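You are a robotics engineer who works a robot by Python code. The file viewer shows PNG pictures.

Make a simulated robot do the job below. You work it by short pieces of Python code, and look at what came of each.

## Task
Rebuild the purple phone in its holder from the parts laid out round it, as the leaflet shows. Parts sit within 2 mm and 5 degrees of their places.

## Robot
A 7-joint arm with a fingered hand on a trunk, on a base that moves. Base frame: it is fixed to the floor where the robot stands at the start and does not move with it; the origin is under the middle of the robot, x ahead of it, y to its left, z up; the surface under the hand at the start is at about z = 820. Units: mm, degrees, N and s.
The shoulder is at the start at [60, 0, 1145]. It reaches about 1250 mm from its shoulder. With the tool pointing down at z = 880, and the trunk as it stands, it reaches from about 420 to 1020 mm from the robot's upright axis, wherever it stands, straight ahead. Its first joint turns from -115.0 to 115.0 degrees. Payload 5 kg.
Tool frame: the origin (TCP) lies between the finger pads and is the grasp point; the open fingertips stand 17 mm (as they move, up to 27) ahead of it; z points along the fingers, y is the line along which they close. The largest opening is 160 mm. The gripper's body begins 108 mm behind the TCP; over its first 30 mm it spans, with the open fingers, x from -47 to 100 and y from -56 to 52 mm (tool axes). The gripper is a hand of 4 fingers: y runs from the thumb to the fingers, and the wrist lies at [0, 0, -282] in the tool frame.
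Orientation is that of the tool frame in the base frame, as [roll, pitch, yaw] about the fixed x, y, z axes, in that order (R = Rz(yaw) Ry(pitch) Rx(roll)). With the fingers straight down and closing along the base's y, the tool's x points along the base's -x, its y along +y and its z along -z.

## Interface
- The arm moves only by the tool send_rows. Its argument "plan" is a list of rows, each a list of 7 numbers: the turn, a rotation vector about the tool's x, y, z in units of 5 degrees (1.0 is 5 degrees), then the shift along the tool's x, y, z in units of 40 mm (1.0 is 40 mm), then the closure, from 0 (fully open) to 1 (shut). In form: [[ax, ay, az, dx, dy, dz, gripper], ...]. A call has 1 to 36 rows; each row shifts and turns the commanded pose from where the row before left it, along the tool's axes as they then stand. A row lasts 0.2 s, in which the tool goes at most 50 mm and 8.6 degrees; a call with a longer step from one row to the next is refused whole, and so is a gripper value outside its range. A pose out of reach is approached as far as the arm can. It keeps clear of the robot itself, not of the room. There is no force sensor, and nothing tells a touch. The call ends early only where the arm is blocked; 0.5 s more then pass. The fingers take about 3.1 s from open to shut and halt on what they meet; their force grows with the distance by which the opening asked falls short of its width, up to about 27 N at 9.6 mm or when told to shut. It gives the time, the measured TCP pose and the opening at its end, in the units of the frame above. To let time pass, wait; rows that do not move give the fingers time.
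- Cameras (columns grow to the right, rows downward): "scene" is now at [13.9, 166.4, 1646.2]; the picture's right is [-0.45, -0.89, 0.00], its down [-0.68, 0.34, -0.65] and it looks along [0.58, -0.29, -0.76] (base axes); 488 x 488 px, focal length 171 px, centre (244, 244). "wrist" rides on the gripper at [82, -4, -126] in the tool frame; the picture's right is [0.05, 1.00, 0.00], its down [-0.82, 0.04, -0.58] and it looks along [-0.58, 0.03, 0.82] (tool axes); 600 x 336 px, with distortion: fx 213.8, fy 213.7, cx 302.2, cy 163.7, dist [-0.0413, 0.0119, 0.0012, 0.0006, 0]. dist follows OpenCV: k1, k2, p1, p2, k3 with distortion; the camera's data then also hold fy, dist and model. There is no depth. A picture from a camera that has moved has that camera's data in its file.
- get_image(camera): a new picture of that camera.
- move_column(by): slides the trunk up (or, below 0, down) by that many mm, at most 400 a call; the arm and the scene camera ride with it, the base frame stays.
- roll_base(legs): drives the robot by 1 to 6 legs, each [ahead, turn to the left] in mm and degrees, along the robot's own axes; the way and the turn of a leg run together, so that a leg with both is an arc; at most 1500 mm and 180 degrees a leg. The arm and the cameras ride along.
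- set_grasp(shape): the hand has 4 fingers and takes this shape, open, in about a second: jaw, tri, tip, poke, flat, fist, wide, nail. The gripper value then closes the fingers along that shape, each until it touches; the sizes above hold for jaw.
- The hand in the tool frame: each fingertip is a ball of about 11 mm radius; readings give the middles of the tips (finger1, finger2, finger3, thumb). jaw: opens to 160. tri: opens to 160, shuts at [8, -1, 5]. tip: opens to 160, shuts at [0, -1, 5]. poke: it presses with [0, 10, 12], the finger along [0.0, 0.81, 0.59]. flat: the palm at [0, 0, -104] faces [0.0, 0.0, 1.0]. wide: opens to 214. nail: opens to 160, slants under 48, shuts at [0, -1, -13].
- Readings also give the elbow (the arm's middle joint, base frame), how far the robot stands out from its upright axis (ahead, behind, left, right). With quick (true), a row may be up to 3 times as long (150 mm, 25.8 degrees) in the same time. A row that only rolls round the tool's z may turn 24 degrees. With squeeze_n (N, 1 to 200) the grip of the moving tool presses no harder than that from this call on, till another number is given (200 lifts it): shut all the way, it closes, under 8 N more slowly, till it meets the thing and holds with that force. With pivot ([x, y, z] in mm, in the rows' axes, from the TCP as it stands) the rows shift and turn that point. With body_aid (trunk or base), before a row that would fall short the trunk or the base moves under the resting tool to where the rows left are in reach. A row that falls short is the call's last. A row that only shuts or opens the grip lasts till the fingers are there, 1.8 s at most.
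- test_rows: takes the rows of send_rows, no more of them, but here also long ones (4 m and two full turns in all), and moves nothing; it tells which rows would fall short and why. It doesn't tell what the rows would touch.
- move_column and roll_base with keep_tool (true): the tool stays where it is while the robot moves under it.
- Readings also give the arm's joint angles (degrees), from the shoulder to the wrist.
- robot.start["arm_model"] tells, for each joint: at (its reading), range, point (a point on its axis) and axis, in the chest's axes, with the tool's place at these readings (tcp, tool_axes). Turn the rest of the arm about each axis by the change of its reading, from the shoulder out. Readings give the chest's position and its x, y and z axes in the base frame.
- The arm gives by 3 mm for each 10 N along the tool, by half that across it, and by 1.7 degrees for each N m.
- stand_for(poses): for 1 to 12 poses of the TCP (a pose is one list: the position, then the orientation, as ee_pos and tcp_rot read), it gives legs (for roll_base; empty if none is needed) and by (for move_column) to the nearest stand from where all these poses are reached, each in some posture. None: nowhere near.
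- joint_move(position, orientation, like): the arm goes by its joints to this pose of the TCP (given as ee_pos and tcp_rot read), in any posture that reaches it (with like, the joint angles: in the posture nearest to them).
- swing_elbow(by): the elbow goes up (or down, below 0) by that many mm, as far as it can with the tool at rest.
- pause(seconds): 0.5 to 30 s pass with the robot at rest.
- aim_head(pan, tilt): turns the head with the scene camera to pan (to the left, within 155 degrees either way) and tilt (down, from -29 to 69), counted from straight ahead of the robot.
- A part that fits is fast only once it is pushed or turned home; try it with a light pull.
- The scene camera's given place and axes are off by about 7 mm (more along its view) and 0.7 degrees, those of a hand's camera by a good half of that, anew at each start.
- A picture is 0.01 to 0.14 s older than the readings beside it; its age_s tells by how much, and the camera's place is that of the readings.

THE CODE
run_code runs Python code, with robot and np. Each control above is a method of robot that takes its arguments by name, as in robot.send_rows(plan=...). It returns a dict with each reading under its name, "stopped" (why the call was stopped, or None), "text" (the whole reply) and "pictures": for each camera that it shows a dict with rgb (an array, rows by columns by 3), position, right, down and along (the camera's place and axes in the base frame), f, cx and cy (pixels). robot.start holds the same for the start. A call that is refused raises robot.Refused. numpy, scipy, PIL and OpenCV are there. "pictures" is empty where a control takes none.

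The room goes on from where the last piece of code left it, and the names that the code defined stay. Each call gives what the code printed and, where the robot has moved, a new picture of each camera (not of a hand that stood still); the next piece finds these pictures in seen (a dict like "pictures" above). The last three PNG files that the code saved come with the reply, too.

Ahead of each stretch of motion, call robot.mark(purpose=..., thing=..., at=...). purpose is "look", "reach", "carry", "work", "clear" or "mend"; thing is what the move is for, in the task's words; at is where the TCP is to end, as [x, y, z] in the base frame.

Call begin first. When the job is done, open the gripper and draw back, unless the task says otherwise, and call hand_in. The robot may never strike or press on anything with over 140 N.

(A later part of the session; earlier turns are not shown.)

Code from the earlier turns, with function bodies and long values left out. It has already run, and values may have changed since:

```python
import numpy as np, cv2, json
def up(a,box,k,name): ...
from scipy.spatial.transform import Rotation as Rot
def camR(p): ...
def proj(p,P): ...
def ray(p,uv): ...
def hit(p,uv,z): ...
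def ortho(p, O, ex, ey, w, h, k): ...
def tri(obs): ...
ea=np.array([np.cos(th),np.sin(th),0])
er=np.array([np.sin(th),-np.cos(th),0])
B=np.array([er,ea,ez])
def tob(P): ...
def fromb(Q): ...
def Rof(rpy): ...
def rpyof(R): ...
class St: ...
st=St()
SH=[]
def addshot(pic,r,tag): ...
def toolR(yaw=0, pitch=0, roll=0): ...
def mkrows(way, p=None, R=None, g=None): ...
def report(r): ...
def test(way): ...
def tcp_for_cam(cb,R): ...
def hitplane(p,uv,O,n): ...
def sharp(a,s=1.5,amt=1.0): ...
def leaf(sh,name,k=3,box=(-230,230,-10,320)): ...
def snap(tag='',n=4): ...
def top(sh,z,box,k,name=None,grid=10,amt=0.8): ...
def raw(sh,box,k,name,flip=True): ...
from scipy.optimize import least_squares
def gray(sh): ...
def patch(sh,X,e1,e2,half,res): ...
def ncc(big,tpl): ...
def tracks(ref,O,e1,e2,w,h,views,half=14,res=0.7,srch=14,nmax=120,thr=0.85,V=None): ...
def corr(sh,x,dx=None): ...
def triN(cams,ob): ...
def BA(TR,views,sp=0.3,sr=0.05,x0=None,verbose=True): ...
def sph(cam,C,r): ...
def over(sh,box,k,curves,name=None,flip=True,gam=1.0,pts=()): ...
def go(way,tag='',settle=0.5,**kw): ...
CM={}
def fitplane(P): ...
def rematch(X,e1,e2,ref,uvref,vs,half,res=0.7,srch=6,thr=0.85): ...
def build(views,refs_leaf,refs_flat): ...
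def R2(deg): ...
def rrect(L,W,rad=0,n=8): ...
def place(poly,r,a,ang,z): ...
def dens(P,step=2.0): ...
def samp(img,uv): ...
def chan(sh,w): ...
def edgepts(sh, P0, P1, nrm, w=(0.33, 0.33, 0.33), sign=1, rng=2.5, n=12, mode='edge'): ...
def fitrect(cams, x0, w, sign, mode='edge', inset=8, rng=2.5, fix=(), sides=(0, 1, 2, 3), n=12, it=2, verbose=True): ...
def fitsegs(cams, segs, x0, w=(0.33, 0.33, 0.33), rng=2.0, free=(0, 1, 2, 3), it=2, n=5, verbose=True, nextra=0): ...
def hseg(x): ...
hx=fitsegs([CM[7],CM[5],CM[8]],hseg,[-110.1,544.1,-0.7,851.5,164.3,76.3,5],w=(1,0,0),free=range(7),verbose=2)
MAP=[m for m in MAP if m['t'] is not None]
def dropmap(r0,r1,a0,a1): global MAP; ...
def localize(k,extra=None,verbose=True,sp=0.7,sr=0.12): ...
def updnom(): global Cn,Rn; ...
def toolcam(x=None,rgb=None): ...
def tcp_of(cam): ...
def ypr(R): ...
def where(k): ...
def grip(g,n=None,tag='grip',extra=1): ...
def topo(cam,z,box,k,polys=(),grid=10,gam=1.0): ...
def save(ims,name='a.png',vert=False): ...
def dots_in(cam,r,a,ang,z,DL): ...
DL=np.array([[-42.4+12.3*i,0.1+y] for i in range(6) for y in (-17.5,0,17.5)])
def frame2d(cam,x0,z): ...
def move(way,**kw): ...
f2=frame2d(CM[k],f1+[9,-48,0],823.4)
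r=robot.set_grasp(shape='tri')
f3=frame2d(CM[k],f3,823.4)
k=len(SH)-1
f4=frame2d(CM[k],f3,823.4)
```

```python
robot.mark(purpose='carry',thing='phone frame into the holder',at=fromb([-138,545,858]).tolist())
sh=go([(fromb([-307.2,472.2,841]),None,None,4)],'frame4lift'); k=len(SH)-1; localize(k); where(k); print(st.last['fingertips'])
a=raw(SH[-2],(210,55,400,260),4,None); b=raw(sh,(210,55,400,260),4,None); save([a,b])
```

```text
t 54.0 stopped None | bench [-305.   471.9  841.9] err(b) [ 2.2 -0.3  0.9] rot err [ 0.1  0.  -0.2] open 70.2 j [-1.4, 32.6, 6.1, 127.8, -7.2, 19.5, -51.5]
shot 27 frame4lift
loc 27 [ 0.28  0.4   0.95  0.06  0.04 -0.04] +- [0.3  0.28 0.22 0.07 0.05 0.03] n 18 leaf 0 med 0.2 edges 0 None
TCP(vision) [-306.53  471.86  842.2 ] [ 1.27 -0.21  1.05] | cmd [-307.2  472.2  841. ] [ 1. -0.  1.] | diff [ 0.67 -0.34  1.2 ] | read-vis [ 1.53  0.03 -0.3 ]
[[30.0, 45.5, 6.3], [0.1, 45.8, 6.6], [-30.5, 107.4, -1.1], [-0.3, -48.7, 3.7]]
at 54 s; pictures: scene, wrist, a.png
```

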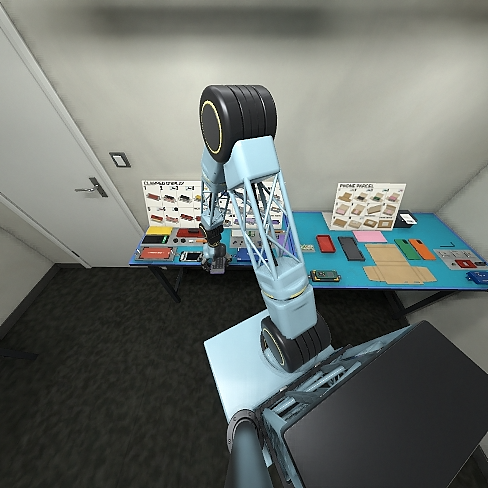

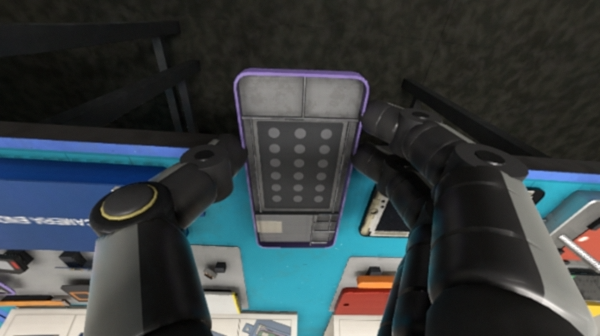

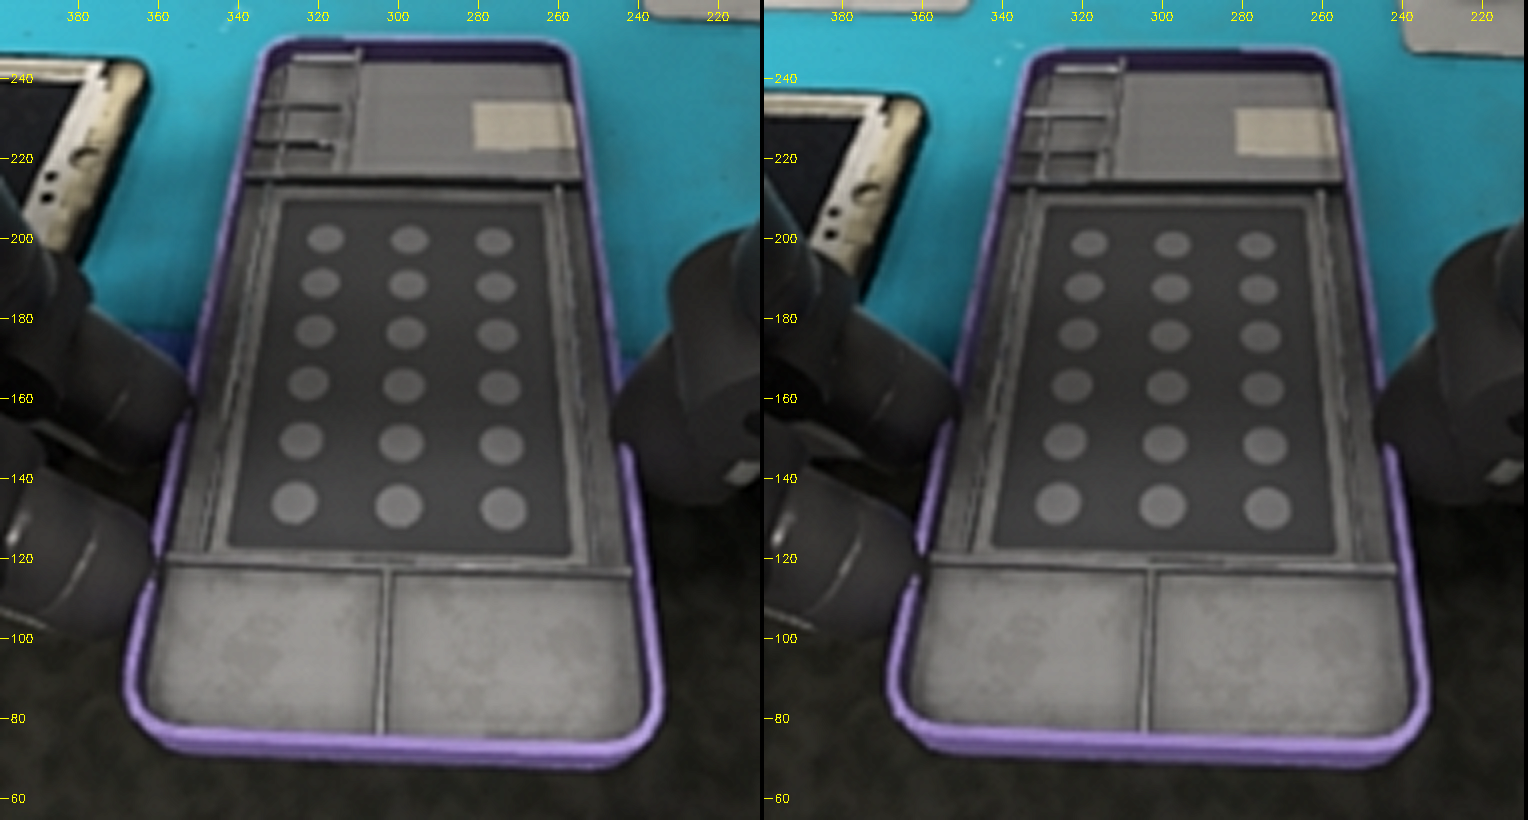

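```python
def Tm(R,p): T=np.eye(4);T[:3,:3]=R;T[:3,3]=p;return T
def app(T,P): return np.asarray(P,float)@T[:3,:3].T+T[:3,3]
def Tb(r,a,ang,z): return Tm(B.T@Rot.from_euler('z',ang,degrees=True).as_matrix(),fromb([r,a,z]))
def dT(d): return Tm(Rot.from_rotvec(np.radians(d[3:6])).as_matrix(),d[:3])
def showT(T):
    e=Rot.from_matrix(B@T[:3,:3]).as_euler('ZYX',degrees=True); return 'pos %s yaw %.2f tiltY %.2f tiltX %.2f'%(tob(T[:3,3]).round(2),*e)
def dots6(cam,T):
    g=gray(cam); X=[];U_=[]
    t=np.arange(-5.5,5.51,0.25); U,V=np.meshgrid(t,t); rr=np.hypot(U,V)
    for d in DL:
        c=np.array(d,float); ok=True
        for it in range(5):
            uv=proj(cam,app(T,np.c_[U.ravel()+c[0],V.ravel()+c[1],np.full(U.size,-6.85)]))
            if not np.isfinite(uv).all() or uv[:,0].min()<1 or uv[:,0].max()>598 or uv[:,1].min()<1 or uv[:,1].max()>334: ok=False;break
            v=cv2.remap(g,uv[:,0].astype(np.float32).reshape(U.shape),uv[:,1].astype(np.float32).reshape(U.shape),cv2.INTER_CUBIC)
            bg=np.median(v[(rr>4.8)&(rr<5.5)]); fg=np.median(v[rr<2])
            if fg<bg*1.12: ok=False;break
            w=np.clip(((v-bg)/(fg-bg)-0.25)*2,0,1)*(rr<5.5); c=c+[(w*U).sum()/w.sum(),(w*V).sum()/w.sum()]
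        if ok and abs(w.sum()/16-44.3)<7: X.append(np.r_[d,-6.85]);U_.append(proj(cam,app(T,np.r_[c,-6.85])))
    return np.array(X).reshape(-1,3),np.array(U_).reshape(-1,2)
FL,FW=162.6,74.1
RIM=[([FL/2,-27,0],[FL/2,27,0],[1,0,0]),([-FL/2,-27,0],[-FL/2,27,0],[-1,0,0]),([-70,FW/2,0],[70,FW/2,0],[0,1,0]),([-70,-FW/2,0],[70,-FW/2,0],[0,-1,0])]
def frame6(cam,T,verbose=True,prior=None):
    for it in range(3):
        X,U=dots6(cam,T); eo=[]
        if it>0 or len(X)<6:
            for a,b,n in RIM:
                u=edgepts(cam,app(T,a),app(T,b),T[:3,:3]@n,w=(0.8,-0.6,0.3),sign=1,rng=2.0,n=12,mode='ridge')
                if len(u): eo.append((a,b,ray(cam,u)))
        def f(d,parts=False):
            T2=T@dT(d); o=[(proj(cam,app(T2,X))-U).ravel()*2.5] if len(X) else [np.zeros(0)]
            for a,b,v in eo:
                m=np.cross(app(T2,a)-cam['position'],app(T2,b)-cam['position']); o.append(v@m/np.linalg.norm(m)*214)
            return o if parts else np.r_[np.concatenate(o),d*0.01]
        d=least_squares(f,np.zeros(6),loss='cauchy',f_scale=0.3).x; pr=f(d,True); T=T@dT(d)
    if verbose: print('frame6',len(X),[(len(p),round(float(np.median(np.abs(p))),2)) for p in pr if len(p)])
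    return T
def tcam(k):
    c=toolcam(None,SH[k]['rgb']); return c
def Ttool(k): p,R=tcp_of(CM[k]); return Tm(R,p)
def inhand(T):
    F=np.diag([-1,1,-1.]); e=Rot.from_matrix(F@T[:3,:3]).as_euler('ZYX',degrees=True); return 'in tool: pos %s ang %s'%(T[:3,3].round(2),e.round(2))
T26=frame6(CM[26],Tb(*f4,830.25)); print(showT(T26)); G=np.linalg.inv(Ttool(26))@T26; print(inhand(G))
G=frame6(tcam(27),G); print(inhand(G))
TH=Tb(hx[0],hx[1],hx[2],846.8+8.9)
Tt=TH@np.linalg.inv(G); print(tob(Tt[:3,3]),ypr(Tt[:3,:3]))
way=[(fromb([-304,490,872]),toolR(1,0,1),None,12),(fromb([-280,525,885]),toolR(-15,0,1),None,18),(Tt[:3,3]+[0,0,22],Tt[:3,:3],None,18,7)]
test(way)
```

```text
frame6 18 [(36, 0.16), (11, 0.18), (12, 0.2), (12, 0.06), (12, 0.05)]
pos [-307.75  500.26  830.32] yaw 91.79 tiltY -0.04 tiltX -0.09
in tool: pos [-29.33   1.96   1.7 ] ang [ 0.52 -0.12 -1.17]
frame6 18 [(36, 0.2), (9, 0.32), (12, 0.2), (12, 0.1), (12, 0.03)]
in tool: pos [-29.44   2.14   2.55] ang [ 0.66  1.09 -1.55]
[-139.59465201  542.4099523   857.639925  ] [-91.37872613   1.07601639   1.56753249]
17 every row is in reach
fingertips at the last pose, as now bent (base frame): [[600.0, -113.0, 875.0], [586.0, -139.0, 875.0], [627.0, -195.0, 884.0], [503.0, -96.0, 875.0]]
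at 54 s; pictures: scene, wrist
```

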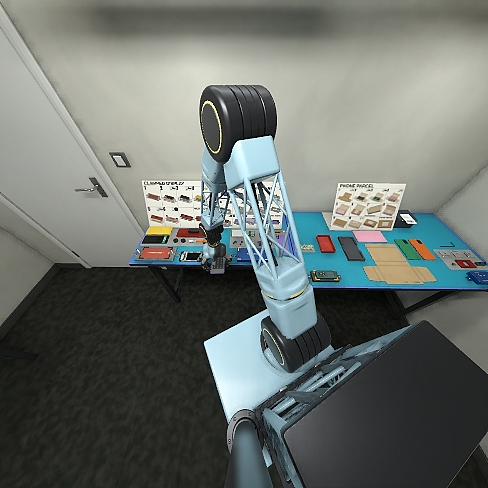

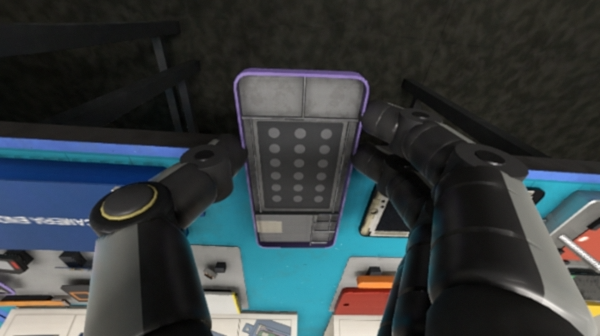

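```python
sh=go(way,'frame_over'); k=len(SH)-1; print(st.last['fingertips'])
G=frame6(tcam(k),G); print(inhand(G))
def holder_edges():
    o=[]
    for a,b,nn,sg,dz in hseg(hx):
        P=place([a,b],hx[0],hx[1],hx[2],hx[3]); o.append((P[0],P[1],fromb(np.r_[R2(hx[2])@np.array(nn,float),0]),sg,(1,0,0)))
    return o
localize(k,sp=2.5); where(k)
cur=[(proj(CM[k],np.array([e[0],e[1]])),(0,255,0)) for e in holder_edges()]
over(sh,(0,0,600,336),2.6,cur,'a.png');
```

```text
t 58.3 stopped None | bench [-136.1  542.7  880.3] err(b) [3.5 0.3 0.7] rot err [ 0.06 -0.31 -0.49] open 70.2 j [-1.5, 28.8, -16.9, 128.6, 16.5, 23.4, -0.9]
shot 28 frame_over
[[30.0, 45.5, 6.3], [0.1, 45.8, 6.6], [-30.5, 107.4, -1.1], [-0.3, -48.7, 3.7]]
frame6 18 [(36, 0.14), (7, 0.2), (12, 0.08), (12, 0.09), (11, 0.37)]
in tool: pos [-29.54   2.25   2.85] ang [ 0.79  1.55 -1.7 ]
loc 28 [-0.5  -2.02 -0.81  0.15  0.23  0.13] +- [0.25 0.32 0.3  0.08 0.07 0.05] n 16 leaf 2 med 0.24 edges 0 None
TCP(vision) [-140.31  542.37  879.7 ] [-91.04   1.17   1.77] | cmd [-139.59  542.41  879.64] [-91.38   1.08   1.57] | diff [-0.72 -0.04  0.06] | read-vis [4.26 0.34 0.6 ]
at 58 s; pictures: scene, wrist, a.png
```

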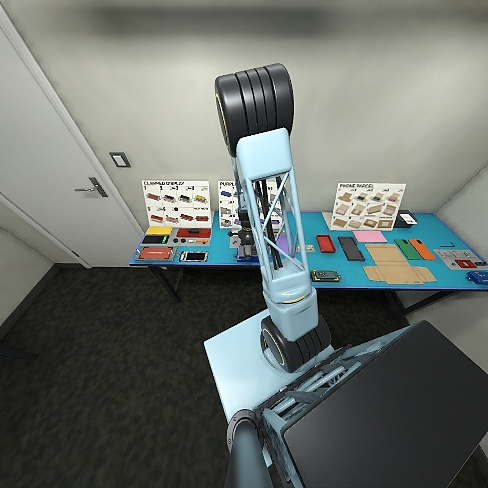

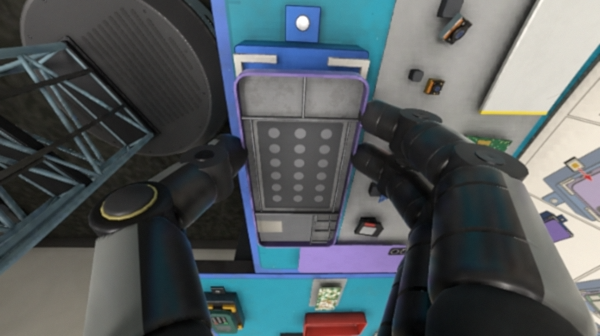

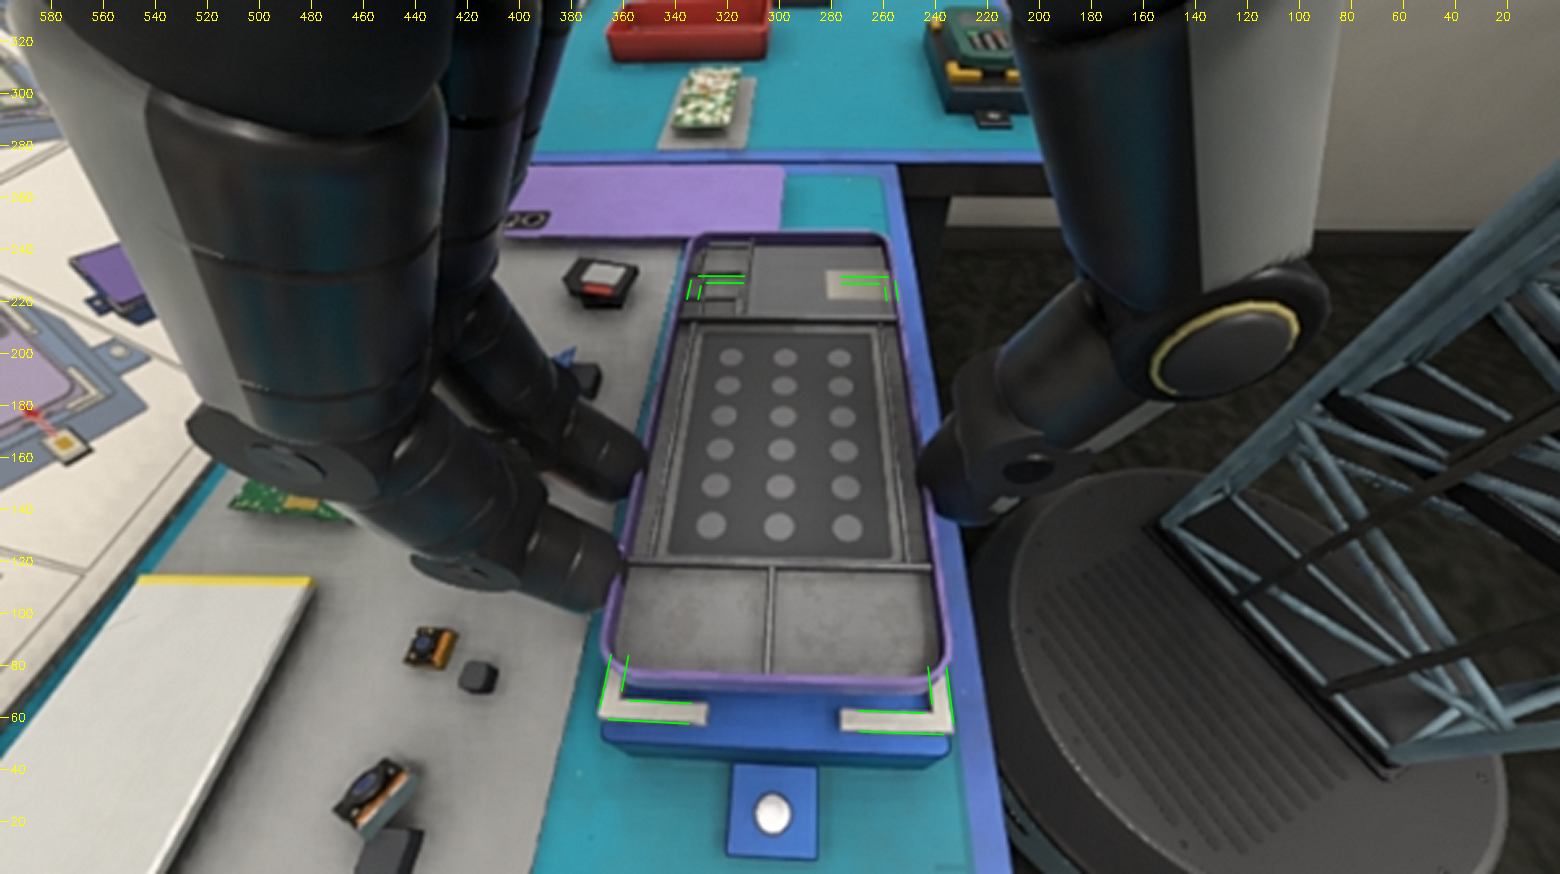

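```python
def fitline(cams,q0,q1,z,nrm,w,sg,rng=3,n=14):
    P0,P1=fromb(np.r_[q0,z]),fromb(np.r_[q1,z]); pts=[];ids=[]
    for i,c in enumerate(cams):
        u=edgepts(c,P0,P1,nrm,w=w,sign=sg,rng=rng,n=n)
        if len(u): pts.append(hit(c,u,z)); ids+= [i]*len(u)
    P=np.vstack(pts); d=P1-P0; t=(P-P0)@d/(d@d); o=(P-P0)@nrm; ids=np.array(ids)
    x=least_squares(lambda x:x[0]+(x[1]-x[0])*t-o,[0,0],loss='cauchy',f_scale=0.2).x; e=x[0]+(x[1]-x[0])*t-o
    A,Bq=P0+x[0]*nrm,P1+x[1]*nrm
    print(tob(A).round(2),tob(Bq).round(2),'ang',np.degrees(np.arctan2(*tob(Bq-A)[1::-1])).round(2),[(int((ids==i).sum()),round(float(np.median(e[ids==i])),2)) for i in np.unique(ids)])
    return (A,Bq,nrm,sg,w)
LINES=[]
LINES.append(fitline([CM[7],CM[22]],(-420,486),(-60,482),821.3,ea,(0,0,1),1,n=24))
LINES.append(fitline([CM[7],CM[22]],(-420,495),(100,489.5),821.3,ea,(-1,1,0),1,n=30))
LINES.append(fitline([CM[7],CM[5],CM[8]],(-243,607),(30,604),822.4,ea,(1,0,0),1,n=20))
LINES.append(fitline([CM[7],CM[5],CM[8]],(-251.5,615),(-250,760),822.4,er,(1,0,0),1,n=12))
LINES.append(fitline([CM[7],CM[5],CM[8]],(-240,768),(100,764),822.4,ea,(1,0,0),-1,n=20))
HE=holder_edges()
def locH(k,which='left',**kw):
    ex=LINES+{'left':HE[8:],'all':HE,'none':[],'outer':HE[0::2]}[which]
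    return localize(k,extra=ex,**kw)
m28=np.zeros((336,600),np.uint8)
cv2.fillPoly(m28,[np.array([[80,336],[86,200],[140,170],[175,140],[228,130],[231,72],[245,68],[362,70],[370,98],[420,100],[530,160],[535,200],[600,300],[600,336],[385,336],[402,235],[352,180],[338,250],[254,250],[240,172],[186,230],[218,336]])],1)
SH[28]['mask']=m28
locH(28,sp=2.5); where(28)
Tf=Ttool(28)@G; print(showT(Tf)); print(showT(TH))
```

```text
[-420.    485.97  821.3 ] [-60.   477.85 821.3 ] ang -1.29 [(15, 0.01), (17, 0.01)]
[-420.    495.16  821.3 ] [100.   483.65 821.3 ] ang -1.27 [(22, -0.03), (16, 0.1)]
[-243.    607.44  822.4 ] [ 30.  601.4 822.4] ang -1.27 [(15, 0.01), (20, 0.05), (14, -0.06)]
[-251.16  615.    822.4 ] [-247.64  760.    822.4 ] ang 88.61 [(9, 0.22), (4, 0.05), (12, -0.09)]
[-240.    770.62  822.4 ] [100.  762.6 822.4] ang -1.35 [(13, 0.02), (14, -0.02), (9, 0.03)]
loc 28 [ 1.14 -0.87 -3.91  0.11 -0.65 -0.29] +- [0.21 0.24 0.15 0.09 0.05 0.05] n 6 leaf 0 med 1.29 edges 61 0.13
TCP(vision) [-141.15  541.67  882.98] [-91.21   1.25   0.82] | cmd [-139.59  542.41  879.64] [-91.38   1.08   1.57] | diff [-1.55 -0.73  3.34] | read-vis [ 5.1   1.04 -2.68]
pos [-111.52  543.34  880.8 ] yaw -0.39 tiltY 0.29 tiltX -0.90
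pos [-110.07  543.91  855.7 ] yaw -0.69 tiltY 0.00 tiltX 0.00
at 58 s; pictures: none, as the robot has not moved
```

```python
def ovl(k,box=(0,0,600,336),kk=2.6,name='a.png',ex=None,gam=1.0):
    c=CM[k]; cur=[]
    for e in (ex if ex is not None else LINES+HE):
        u=proj(c,np.linspace(e[0],e[1],40)); u=u[np.isfinite(u).all(1)&(np.abs(u[:,0]-300)<330)&(np.abs(u[:,1]-168)<200)]
        if len(u)>1: cur.append((np.vstack([u,u[::-1]]),(0,255,0)))
    u=proj(c,np.array([m['X'] for m in MAP])); u=u[np.isfinite(u).all(1)&(np.abs(u[:,0]-300)<300)&(np.abs(u[:,1]-168)<168)]
    return over(SH[k],box,kk,cur,name,pts=[(u,(255,0,0))],gam=gam)
ovl(28,(190,0,470,140),5.5,'a.png'); ovl(28,name='b.png');
```

```text
at 58 s; pictures: a.png, b.png
```

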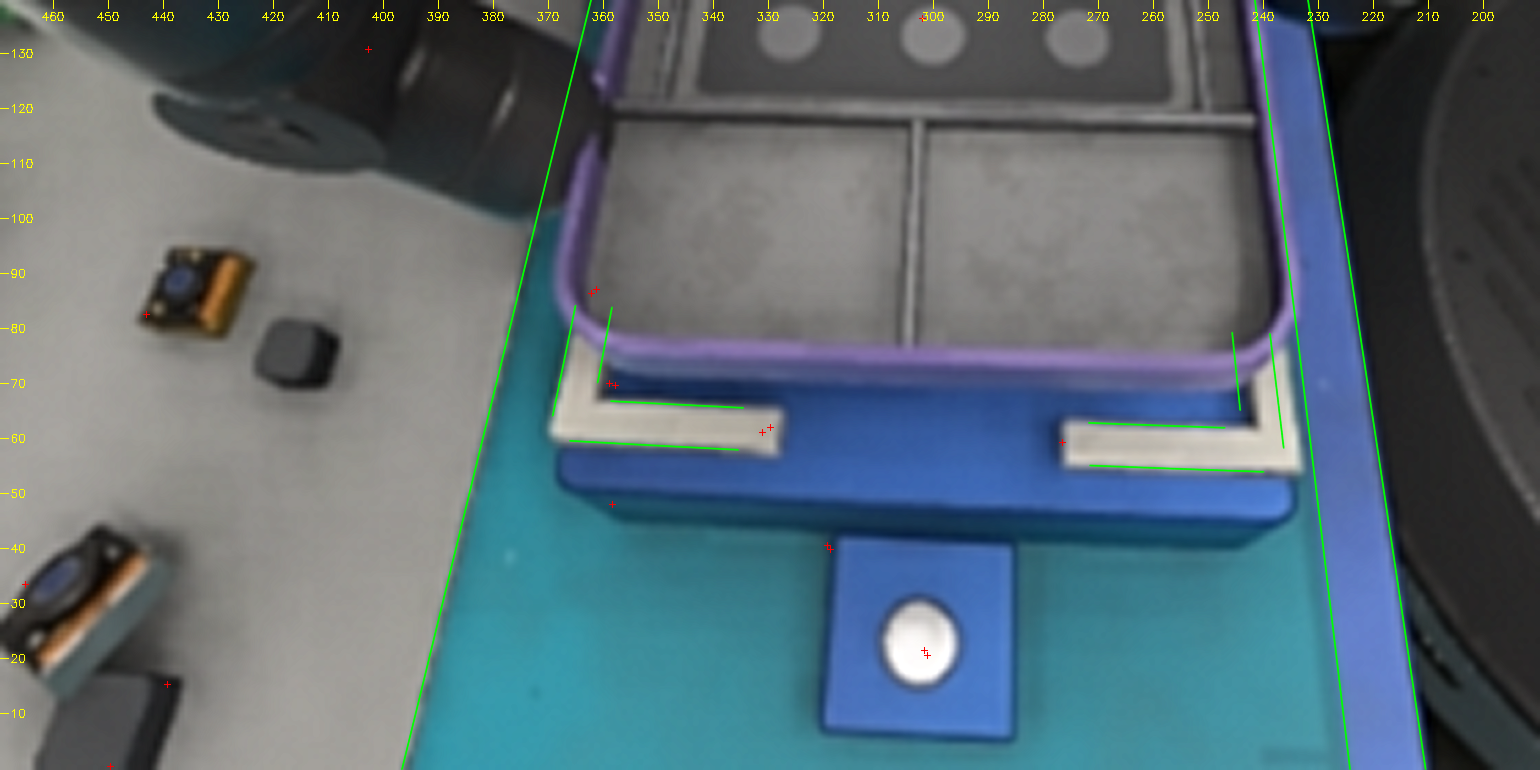

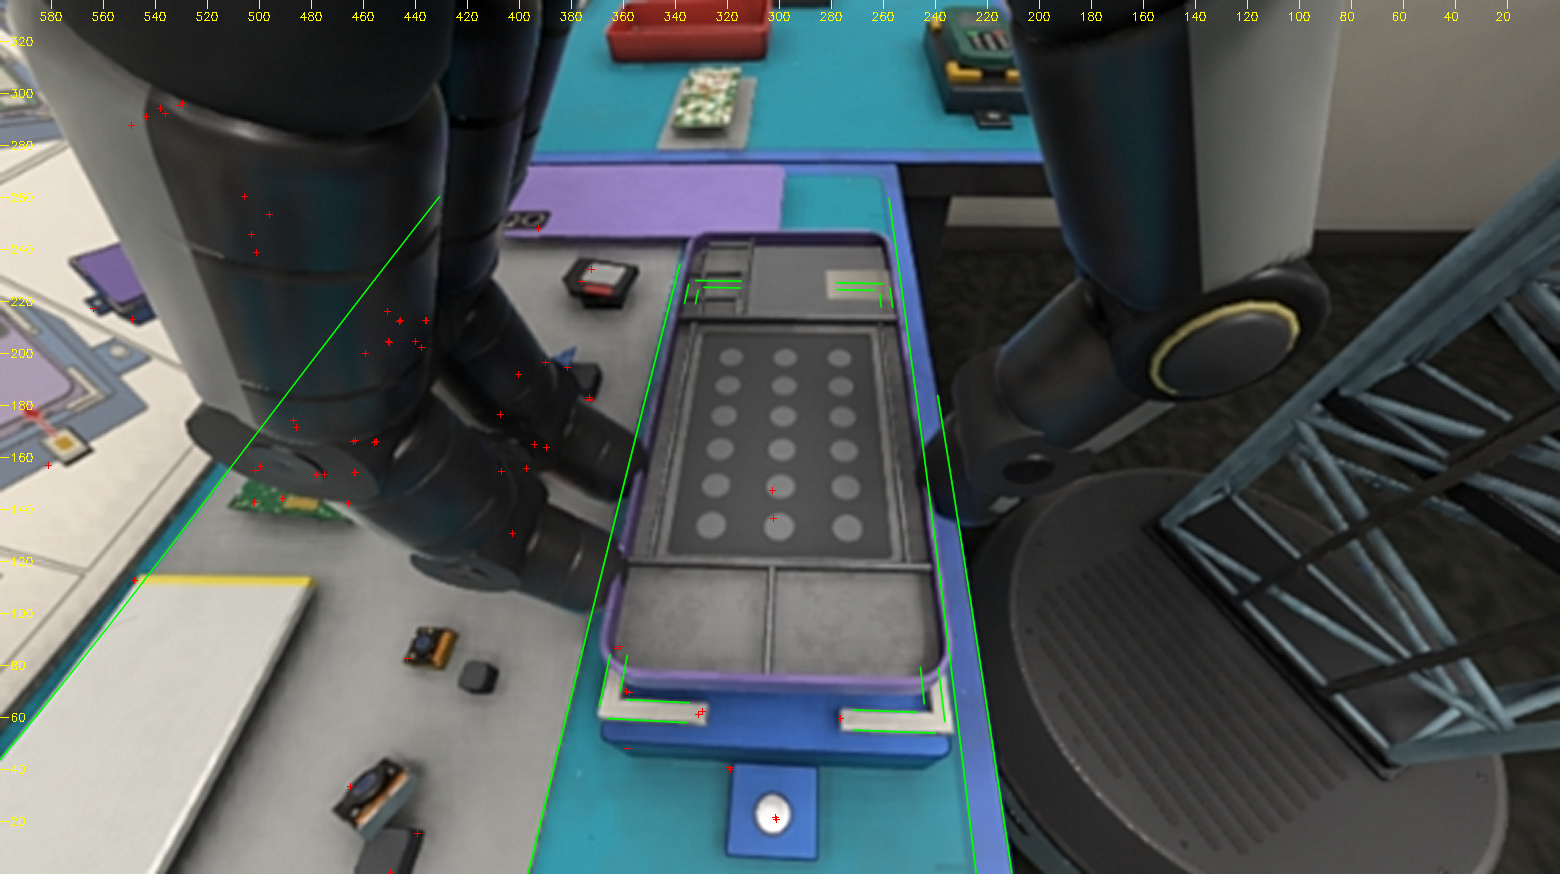

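```python
def fitline(cams,q0,q1,z,nrm,w,sg,rng=3,n=14):
    P0,P1=fromb(np.r_[q0,z]),fromb(np.r_[q1,z]); pts=[];ids=[]
    for i,c in enumerate(cams):
        u=edgepts(c,P0,P1,nrm,w=w,sign=sg,rng=rng,n=n)
        if len(u): pts.append(hit(c,u,z)); ids+= [i]*len(u)
    P=np.vstack(pts); d=P1-P0; t=(P-P0)@d/(d@d); o=(P-P0-t[:,None]*d)@nrm; ids=np.array(ids)
    x=least_squares(lambda x:x[0]+(x[1]-x[0])*t-o,[0,0],loss='cauchy',f_scale=0.2).x; e=x[0]+(x[1]-x[0])*t-o
    A,Bq=P0+x[0]*nrm,P1+x[1]*nrm
    print(tob(A).round(2),tob(Bq).round(2),'ang',np.degrees(np.arctan2(*tob(Bq-A)[1::-1])).round(2),[(int((ids==i).sum()),round(float(np.median(e[ids==i])),2)) for i in np.unique(ids)])
    return (A,Bq,nrm,sg,w)
LINES=[]
LINES.append(fitline([CM[7],CM[22]],(-420,486),(100,480.2),821.3,ea,(0,0,1),1,n=30))
LINES.append(fitline([CM[7],CM[22]],(-420,495),(100,489.5),821.3,ea,(-1,1,0),1,n=30))
LINES.append(fitline([CM[7],CM[5],CM[8]],(-243,607),(30,604),822.4,ea,(1,0,0),1,n=20))
LINES.append(fitline([CM[7],CM[5],CM[8]],(-251.5,615),(-250,760),822.4,er,(1,0,0),1,n=12))
LINES.append(fitline([CM[7],CM[5],CM[8]],(-240,768),(100,764),822.4,ea,(1,0,0),-1,n=20))
locH(28,sp=2.5); where(28)
Tf=Ttool(28)@G; print(showT(Tf)); print(showT(TH))
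ovl(28,(190,0,470,140),5.5,'a.png');
```

```text
[-420.    485.96  821.3 ] [100.  480.  821.3] ang -0.66 [(12, -0.01), (15, 0.0)]
[-420.    495.16  821.3 ] [100.   489.15 821.3 ] ang -0.66 [(22, -0.03), (16, 0.1)]
[-243.    607.44  822.4 ] [ 30.  604.4 822.4] ang -0.64 [(15, 0.01), (20, 0.05), (14, -0.06)]
[-251.16  615.    822.4 ] [-249.14  760.    822.4 ] ang 89.2 [(9, 0.22), (4, 0.05), (12, -0.09)]
[-240.    770.62  822.4 ] [100.  766.6 822.4] ang -0.68 [(13, 0.02), (14, -0.02), (9, 0.03)]
loc 28 [ 0.47 -2.08 -1.31  0.11  0.02 -0.2 ] +- [0.19 0.18 0.12 0.06 0.04 0.04] n 8 leaf 0 med 0.62 edges 87 0.1
TCP(vision) [-140.57  542.77  880.15] [-90.89   1.23   1.41] | cmd [-139.59  542.41  879.64] [-91.38   1.08   1.57] | diff [-0.97  0.36  0.51] | read-vis [ 4.52 -0.06  0.15]
pos [-110.95  544.62  877.99] yaw -0.06 tiltY 0.30 tiltX -0.31
pos [-110.07  543.91  855.7 ] yaw -0.69 tiltY 0.00 tiltX 0.00
at 58 s; pictures: a.png
```

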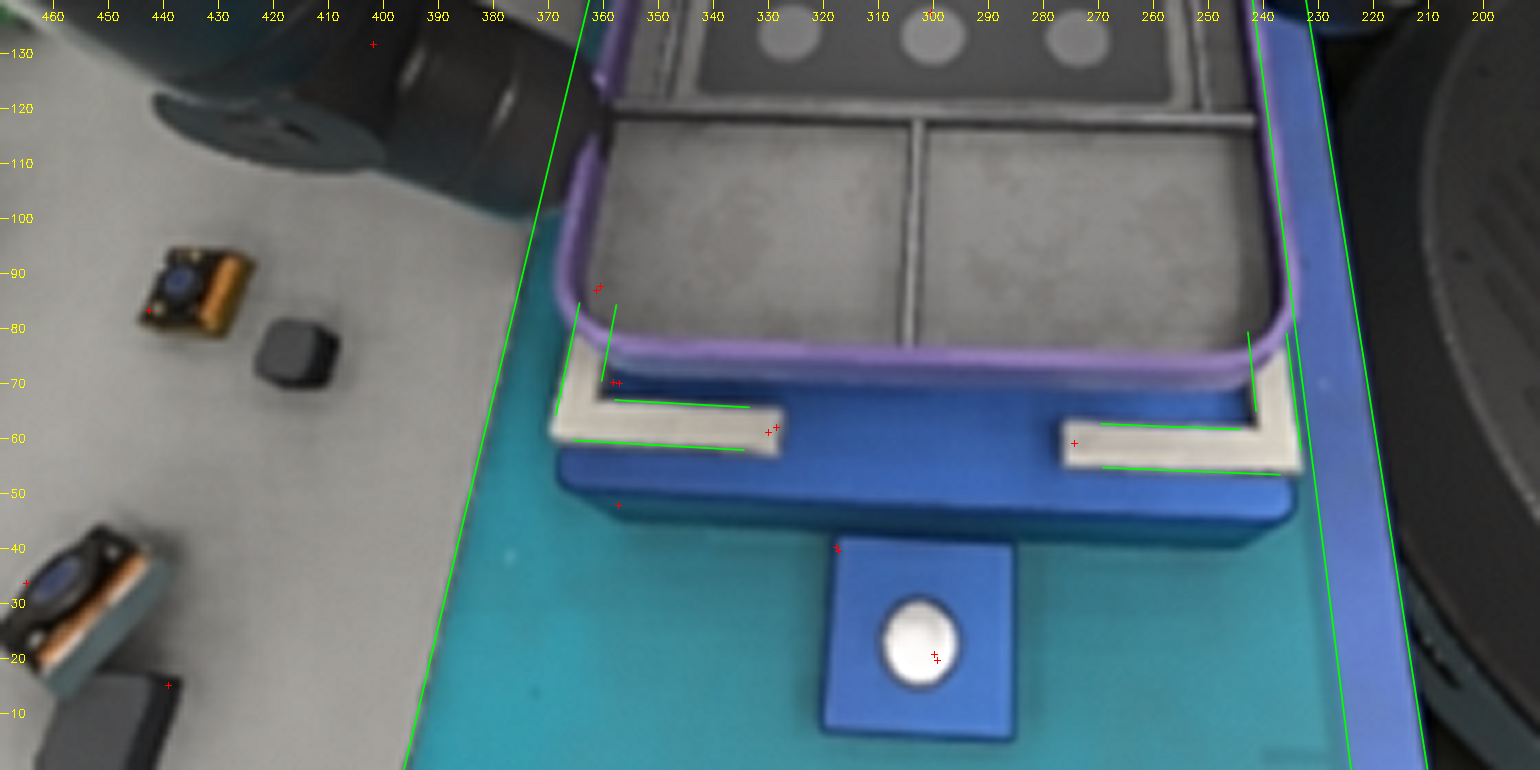

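```python
def servo(k,Tobj,Ttar):
    Tv=Ttool(k); D=Ttar@np.linalg.inv(Tobj); Td=D@Tv
    return SH[k]['cp']+Td[:3,3]-Tv[:3,3], D[:3,:3]@SH[k]['cR']
def lift(T,h): T=T.copy(); T[2,3]+=h; return T
def seeframe(k):
    global G,Tf
    SH[k]['mask']=None; G=frame6(tcam(k),G); print(inhand(G)); SH[k]['mask']=m28; locH(k,sp=2.5); where(k); Tf=Ttool(k)@G; print('frame',showT(Tf),'\n err',tob(Tf[:3,3]-TH[:3,3]).round(2))
p,R=servo(28,Tf,lift(TH,7))
sh=go([(p,R,None,5)],'frame_low1'); k=len(SH)-1; seeframe(k)
ovl(k,(190,0,470,140),5.5,'a.png');
```

```text
t 60.0 stopped None | bench [-135.8  540.9  864.2] err(b) [ 2.9 -1.1  0. ] rot err [-0.22  0.26  0.1 ] open 70.2 j [-0.8, 30.3, -15.8, 129.1, 17.8, 20.8, -0.8]
shot 29 frame_low1
frame6 18 [(36, 0.13), (12, 0.13), (12, 0.14), (11, 0.17), (11, 0.14)]
in tool: pos [-29.55   2.28   2.91] ang [ 0.81  1.58 -1.67]
loc 29 [-0.35 -1.36 -1.77  0.34  0.06 -0.16] +- [0.14 0.15 0.08 0.05 0.03 0.03] n 9 leaf 0 med 0.3 edges 103 0.13
TCP(vision) [-141.19  540.6   864.19] [-91.97   1.02   2.05] | cmd [-138.75  542.01  864.19] [-92.01   1.37   1.88] | diff [-2.44 -1.41  0.01] | read-vis [5.36 0.32 0.01]
frame pos [-111.53  541.96  861.9 ] yaw -1.11 tiltY 0.53 tiltX 0.36 
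 err [-1.46 -1.95  6.2 ]
at 60 s; pictures: scene, wrist, a.png
```

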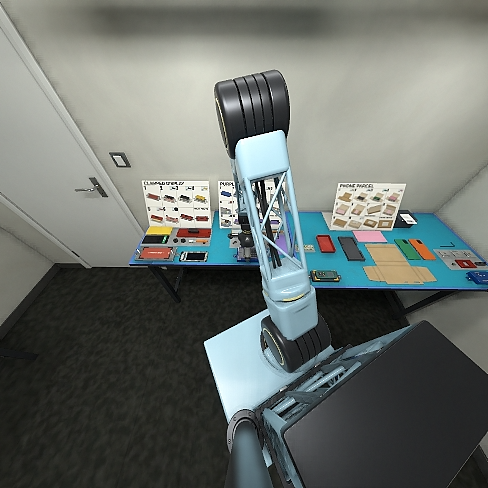

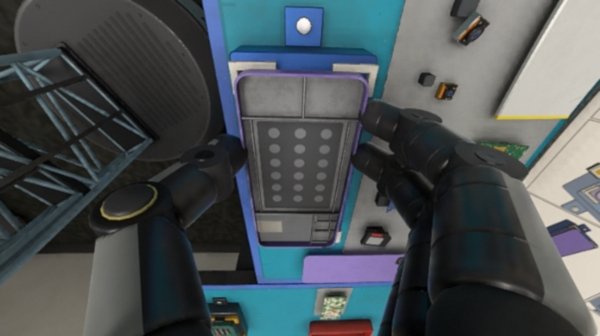

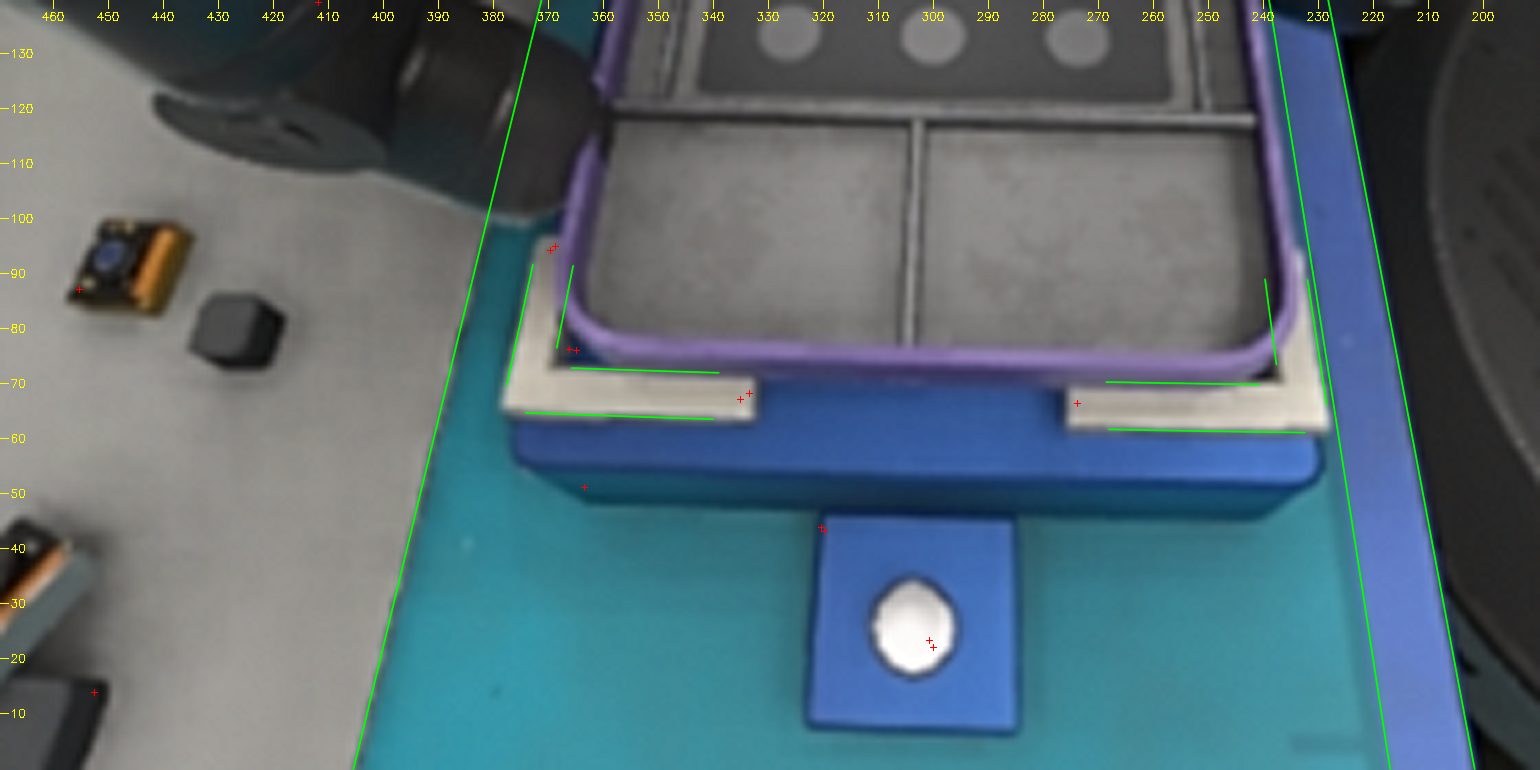

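```python
def servo(k,Tobj,Ttar,gp=1.0,gr=1.0):
    Tv=Ttool(k); D=Ttar[:3,:3]@Tobj[:3,:3].T; Dr=Rot.from_rotvec(Rot.from_matrix(D).as_rotvec()*gr).as_matrix()
    c=Tobj[:3,3]; pd=c+(Ttar[:3,3]-c)*gp+Dr@(Tv[:3,3]-c)
    return SH[k]['cp']+pd-Tv[:3,3], Dr@SH[k]['cR']
p,R=servo(29,Tf,lift(TH,6.2),0.9,0.7)
sh=go([(p,R,None,5)],'frame_low2'); k=len(SH)-1; seeframe(k)
```

```text
t 61.0 stopped None | bench [-135.7  542.4  864.6] err(b) [ 1.7 -1.2  0.6] rot err [ 0.03  0.05 -0.21] open 70.2 j [-1.3, 30.6, -16.3, 128.6, 17.1, 21.6, -0.7]
shot 30 frame_low2
frame6 18 [(36, 0.13), (12, 0.13), (12, 0.15), (12, 0.09), (11, 0.07)]
in tool: pos [-29.6    2.28   2.96] ang [ 0.81  1.57 -1.7 ]
loc 30 [-1.12 -1.8  -1.58  0.22  0.08 -0.1 ] +- [0.13 0.14 0.08 0.04 0.03 0.03] n 8 leaf 0 med 0.28 edges 103 0.1
TCP(vision) [-140.17  541.58  863.93] [-91.44   1.53   1.49] | cmd [-137.44  543.62  864.01] [-91.71   1.74   1.64] | diff [-2.73 -2.04 -0.08] | read-vis [4.47 0.87 0.67]
frame pos [-110.46  543.19  861.82] yaw -0.60 tiltY 0.02 tiltX -0.23 
 err [-0.38 -0.72  6.12]
at 61 s; pictures: scene, wrist
```

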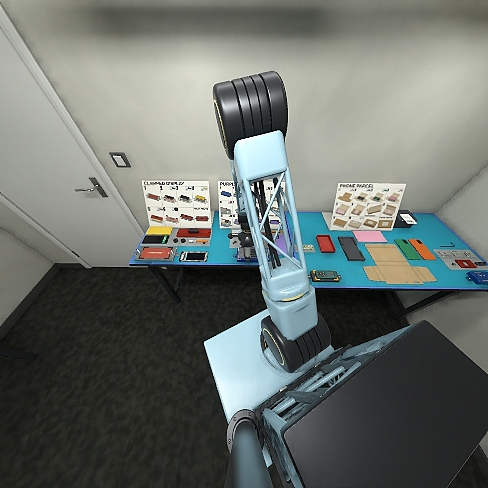

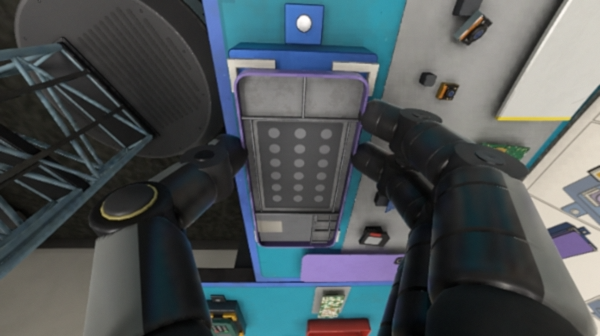

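```python
Ttar=lift(TH,3.3)@dT(np.array([0.1,0.15,0,0,1.0,0]))
p,R=servo(30,Tf,Ttar,1.0,1.0)
sh=go([(p,R,None,1.5)],'frame_low3'); k=len(SH)-1; seeframe(k); print(st.last['fingertips'])
ovl(k,(200,40,400,270),4.5,'a.png',ex=[]);
```

```text
t 62.2 stopped None | bench [-134.4  543.3  862.4] err(b) [ 2.6 -1.2  0.7] rot err [ 0.04 -0.14 -0.22] open 70.2 j [0.3, 30.6, -15.1, 128.7, 17.9, 21.0, -1.9]
shot 31 frame_low3
frame6 18 [(36, 0.12), (12, 0.13), (12, 0.13), (12, 0.06), (10, 0.1)]
in tool: pos [-29.54   2.26   2.88] ang [ 0.81  1.59 -1.74]
loc 31 [ 0.1  -1.41 -1.93  0.28 -0.   -0.11] +- [0.14 0.14 0.08 0.04 0.03 0.03] n 6 leaf 0 med 0.41 edges 105 0.11
TCP(vision) [-139.85  543.34  862.38] [-91.46   0.66   1.82] | cmd [-136.92  544.53  861.69] [-91.81   0.75   1.84] | diff [-2.93 -1.19  0.69] | read-vis [ 5.49 -0.    0.02]
frame pos [-110.23  544.94  859.92] yaw -0.60 tiltY 0.90 tiltX 0.07 
 err [-0.16  1.03  4.22]
[[30.0, 45.5, 6.3], [0.1, 45.8, 6.6], [-30.5, 107.4, -1.1], [-0.3, -48.7, 3.7]]
at 62 s; pictures: scene, wrist, a.png
```

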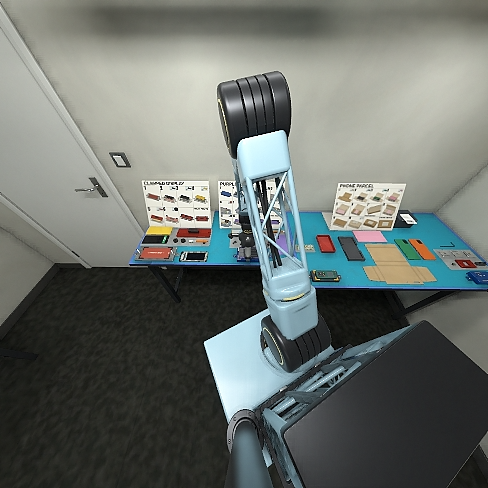

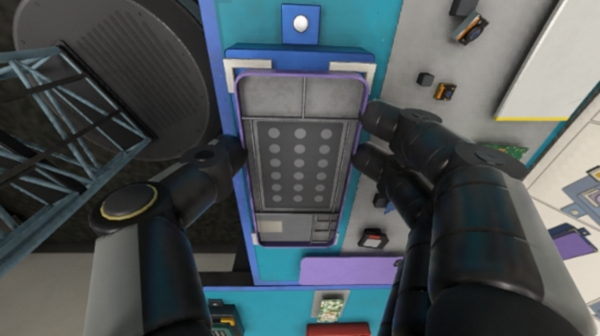

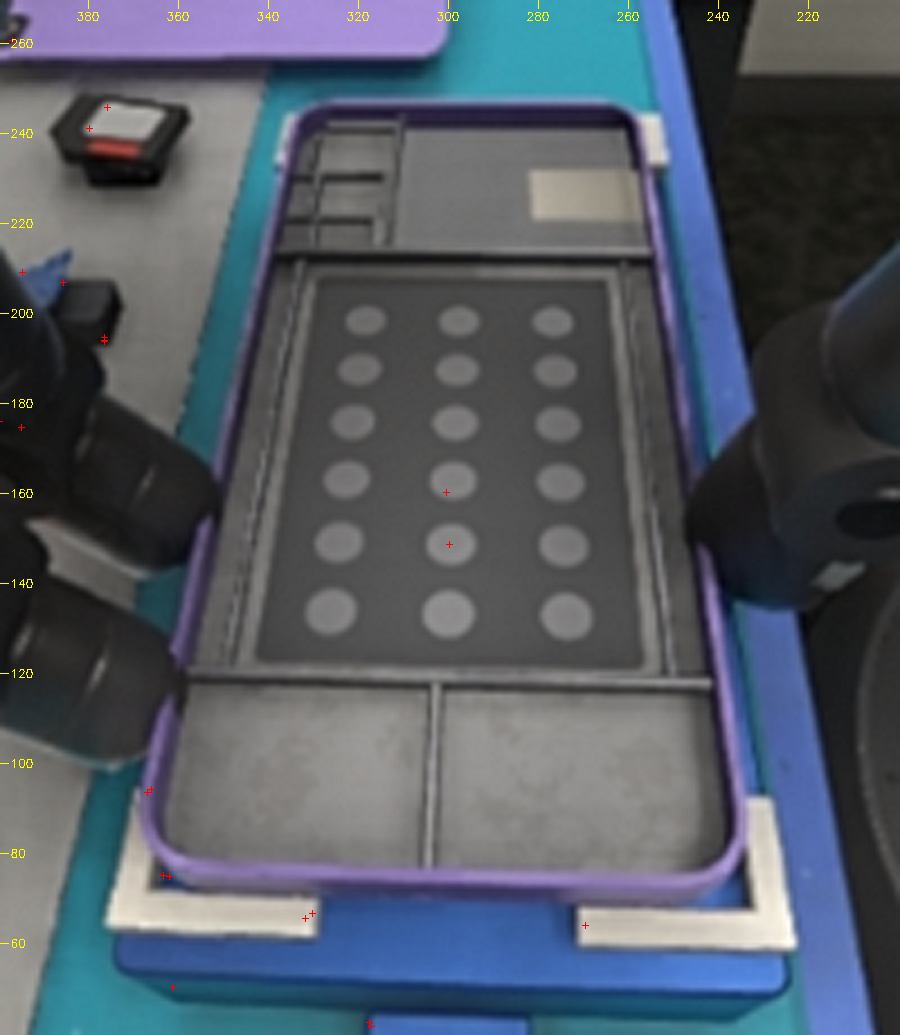

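```python
p=SH[31]['cp']+fromb([0.1,-1.0,-1.5])
sh=go([(p,None,None,1.0)],'frame_low4'); k=len(SH)-1; seeframe(k); print(st.last['fingertips'])
ovl(k,(200,40,400,270),4.5,'a.png',ex=[]);
```

```text
t 63.3 stopped None | bench [-136.5  542.8  860.8] err(b) [ 0.4 -0.7  0.6] rot err [ 0.14 -0.04 -0.21] open 70.2 j [0.4, 30.7, -14.9, 128.8, 18.0, 20.8, -2.0]
shot 32 frame_low4
frame6 18 [(36, 0.17), (12, 0.11), (12, 0.1), (12, 0.12), (10, 0.1)]
in tool: pos [-29.53   2.33   2.88] ang [ 0.84  1.7  -1.79]
loc 32 [-1.26 -1.11 -0.35  0.21  0.05 -0.16] +- [0.13 0.13 0.08 0.04 0.03 0.03] n 7 leaf 0 med 0.34 edges 104 0.09
TCP(vision) [-140.07  542.28  861.06] [-91.46   0.68   1.7 ] | cmd [-136.82  543.53  860.19] [-91.81   0.75   1.84] | diff [-3.25 -1.25  0.87] | read-vis [ 3.62  0.57 -0.26]
frame pos [-110.46  543.94  858.6 ] yaw -0.57 tiltY 0.99 tiltX -0.10 
 err [-0.39  0.03  2.9 ]
[[30.0, 45.5, 6.3], [0.1, 45.8, 6.6], [-30.5, 107.4, -1.1], [-0.3, -48.7, 3.7]]
at 63 s; pictures: scene, wrist, a.png
```

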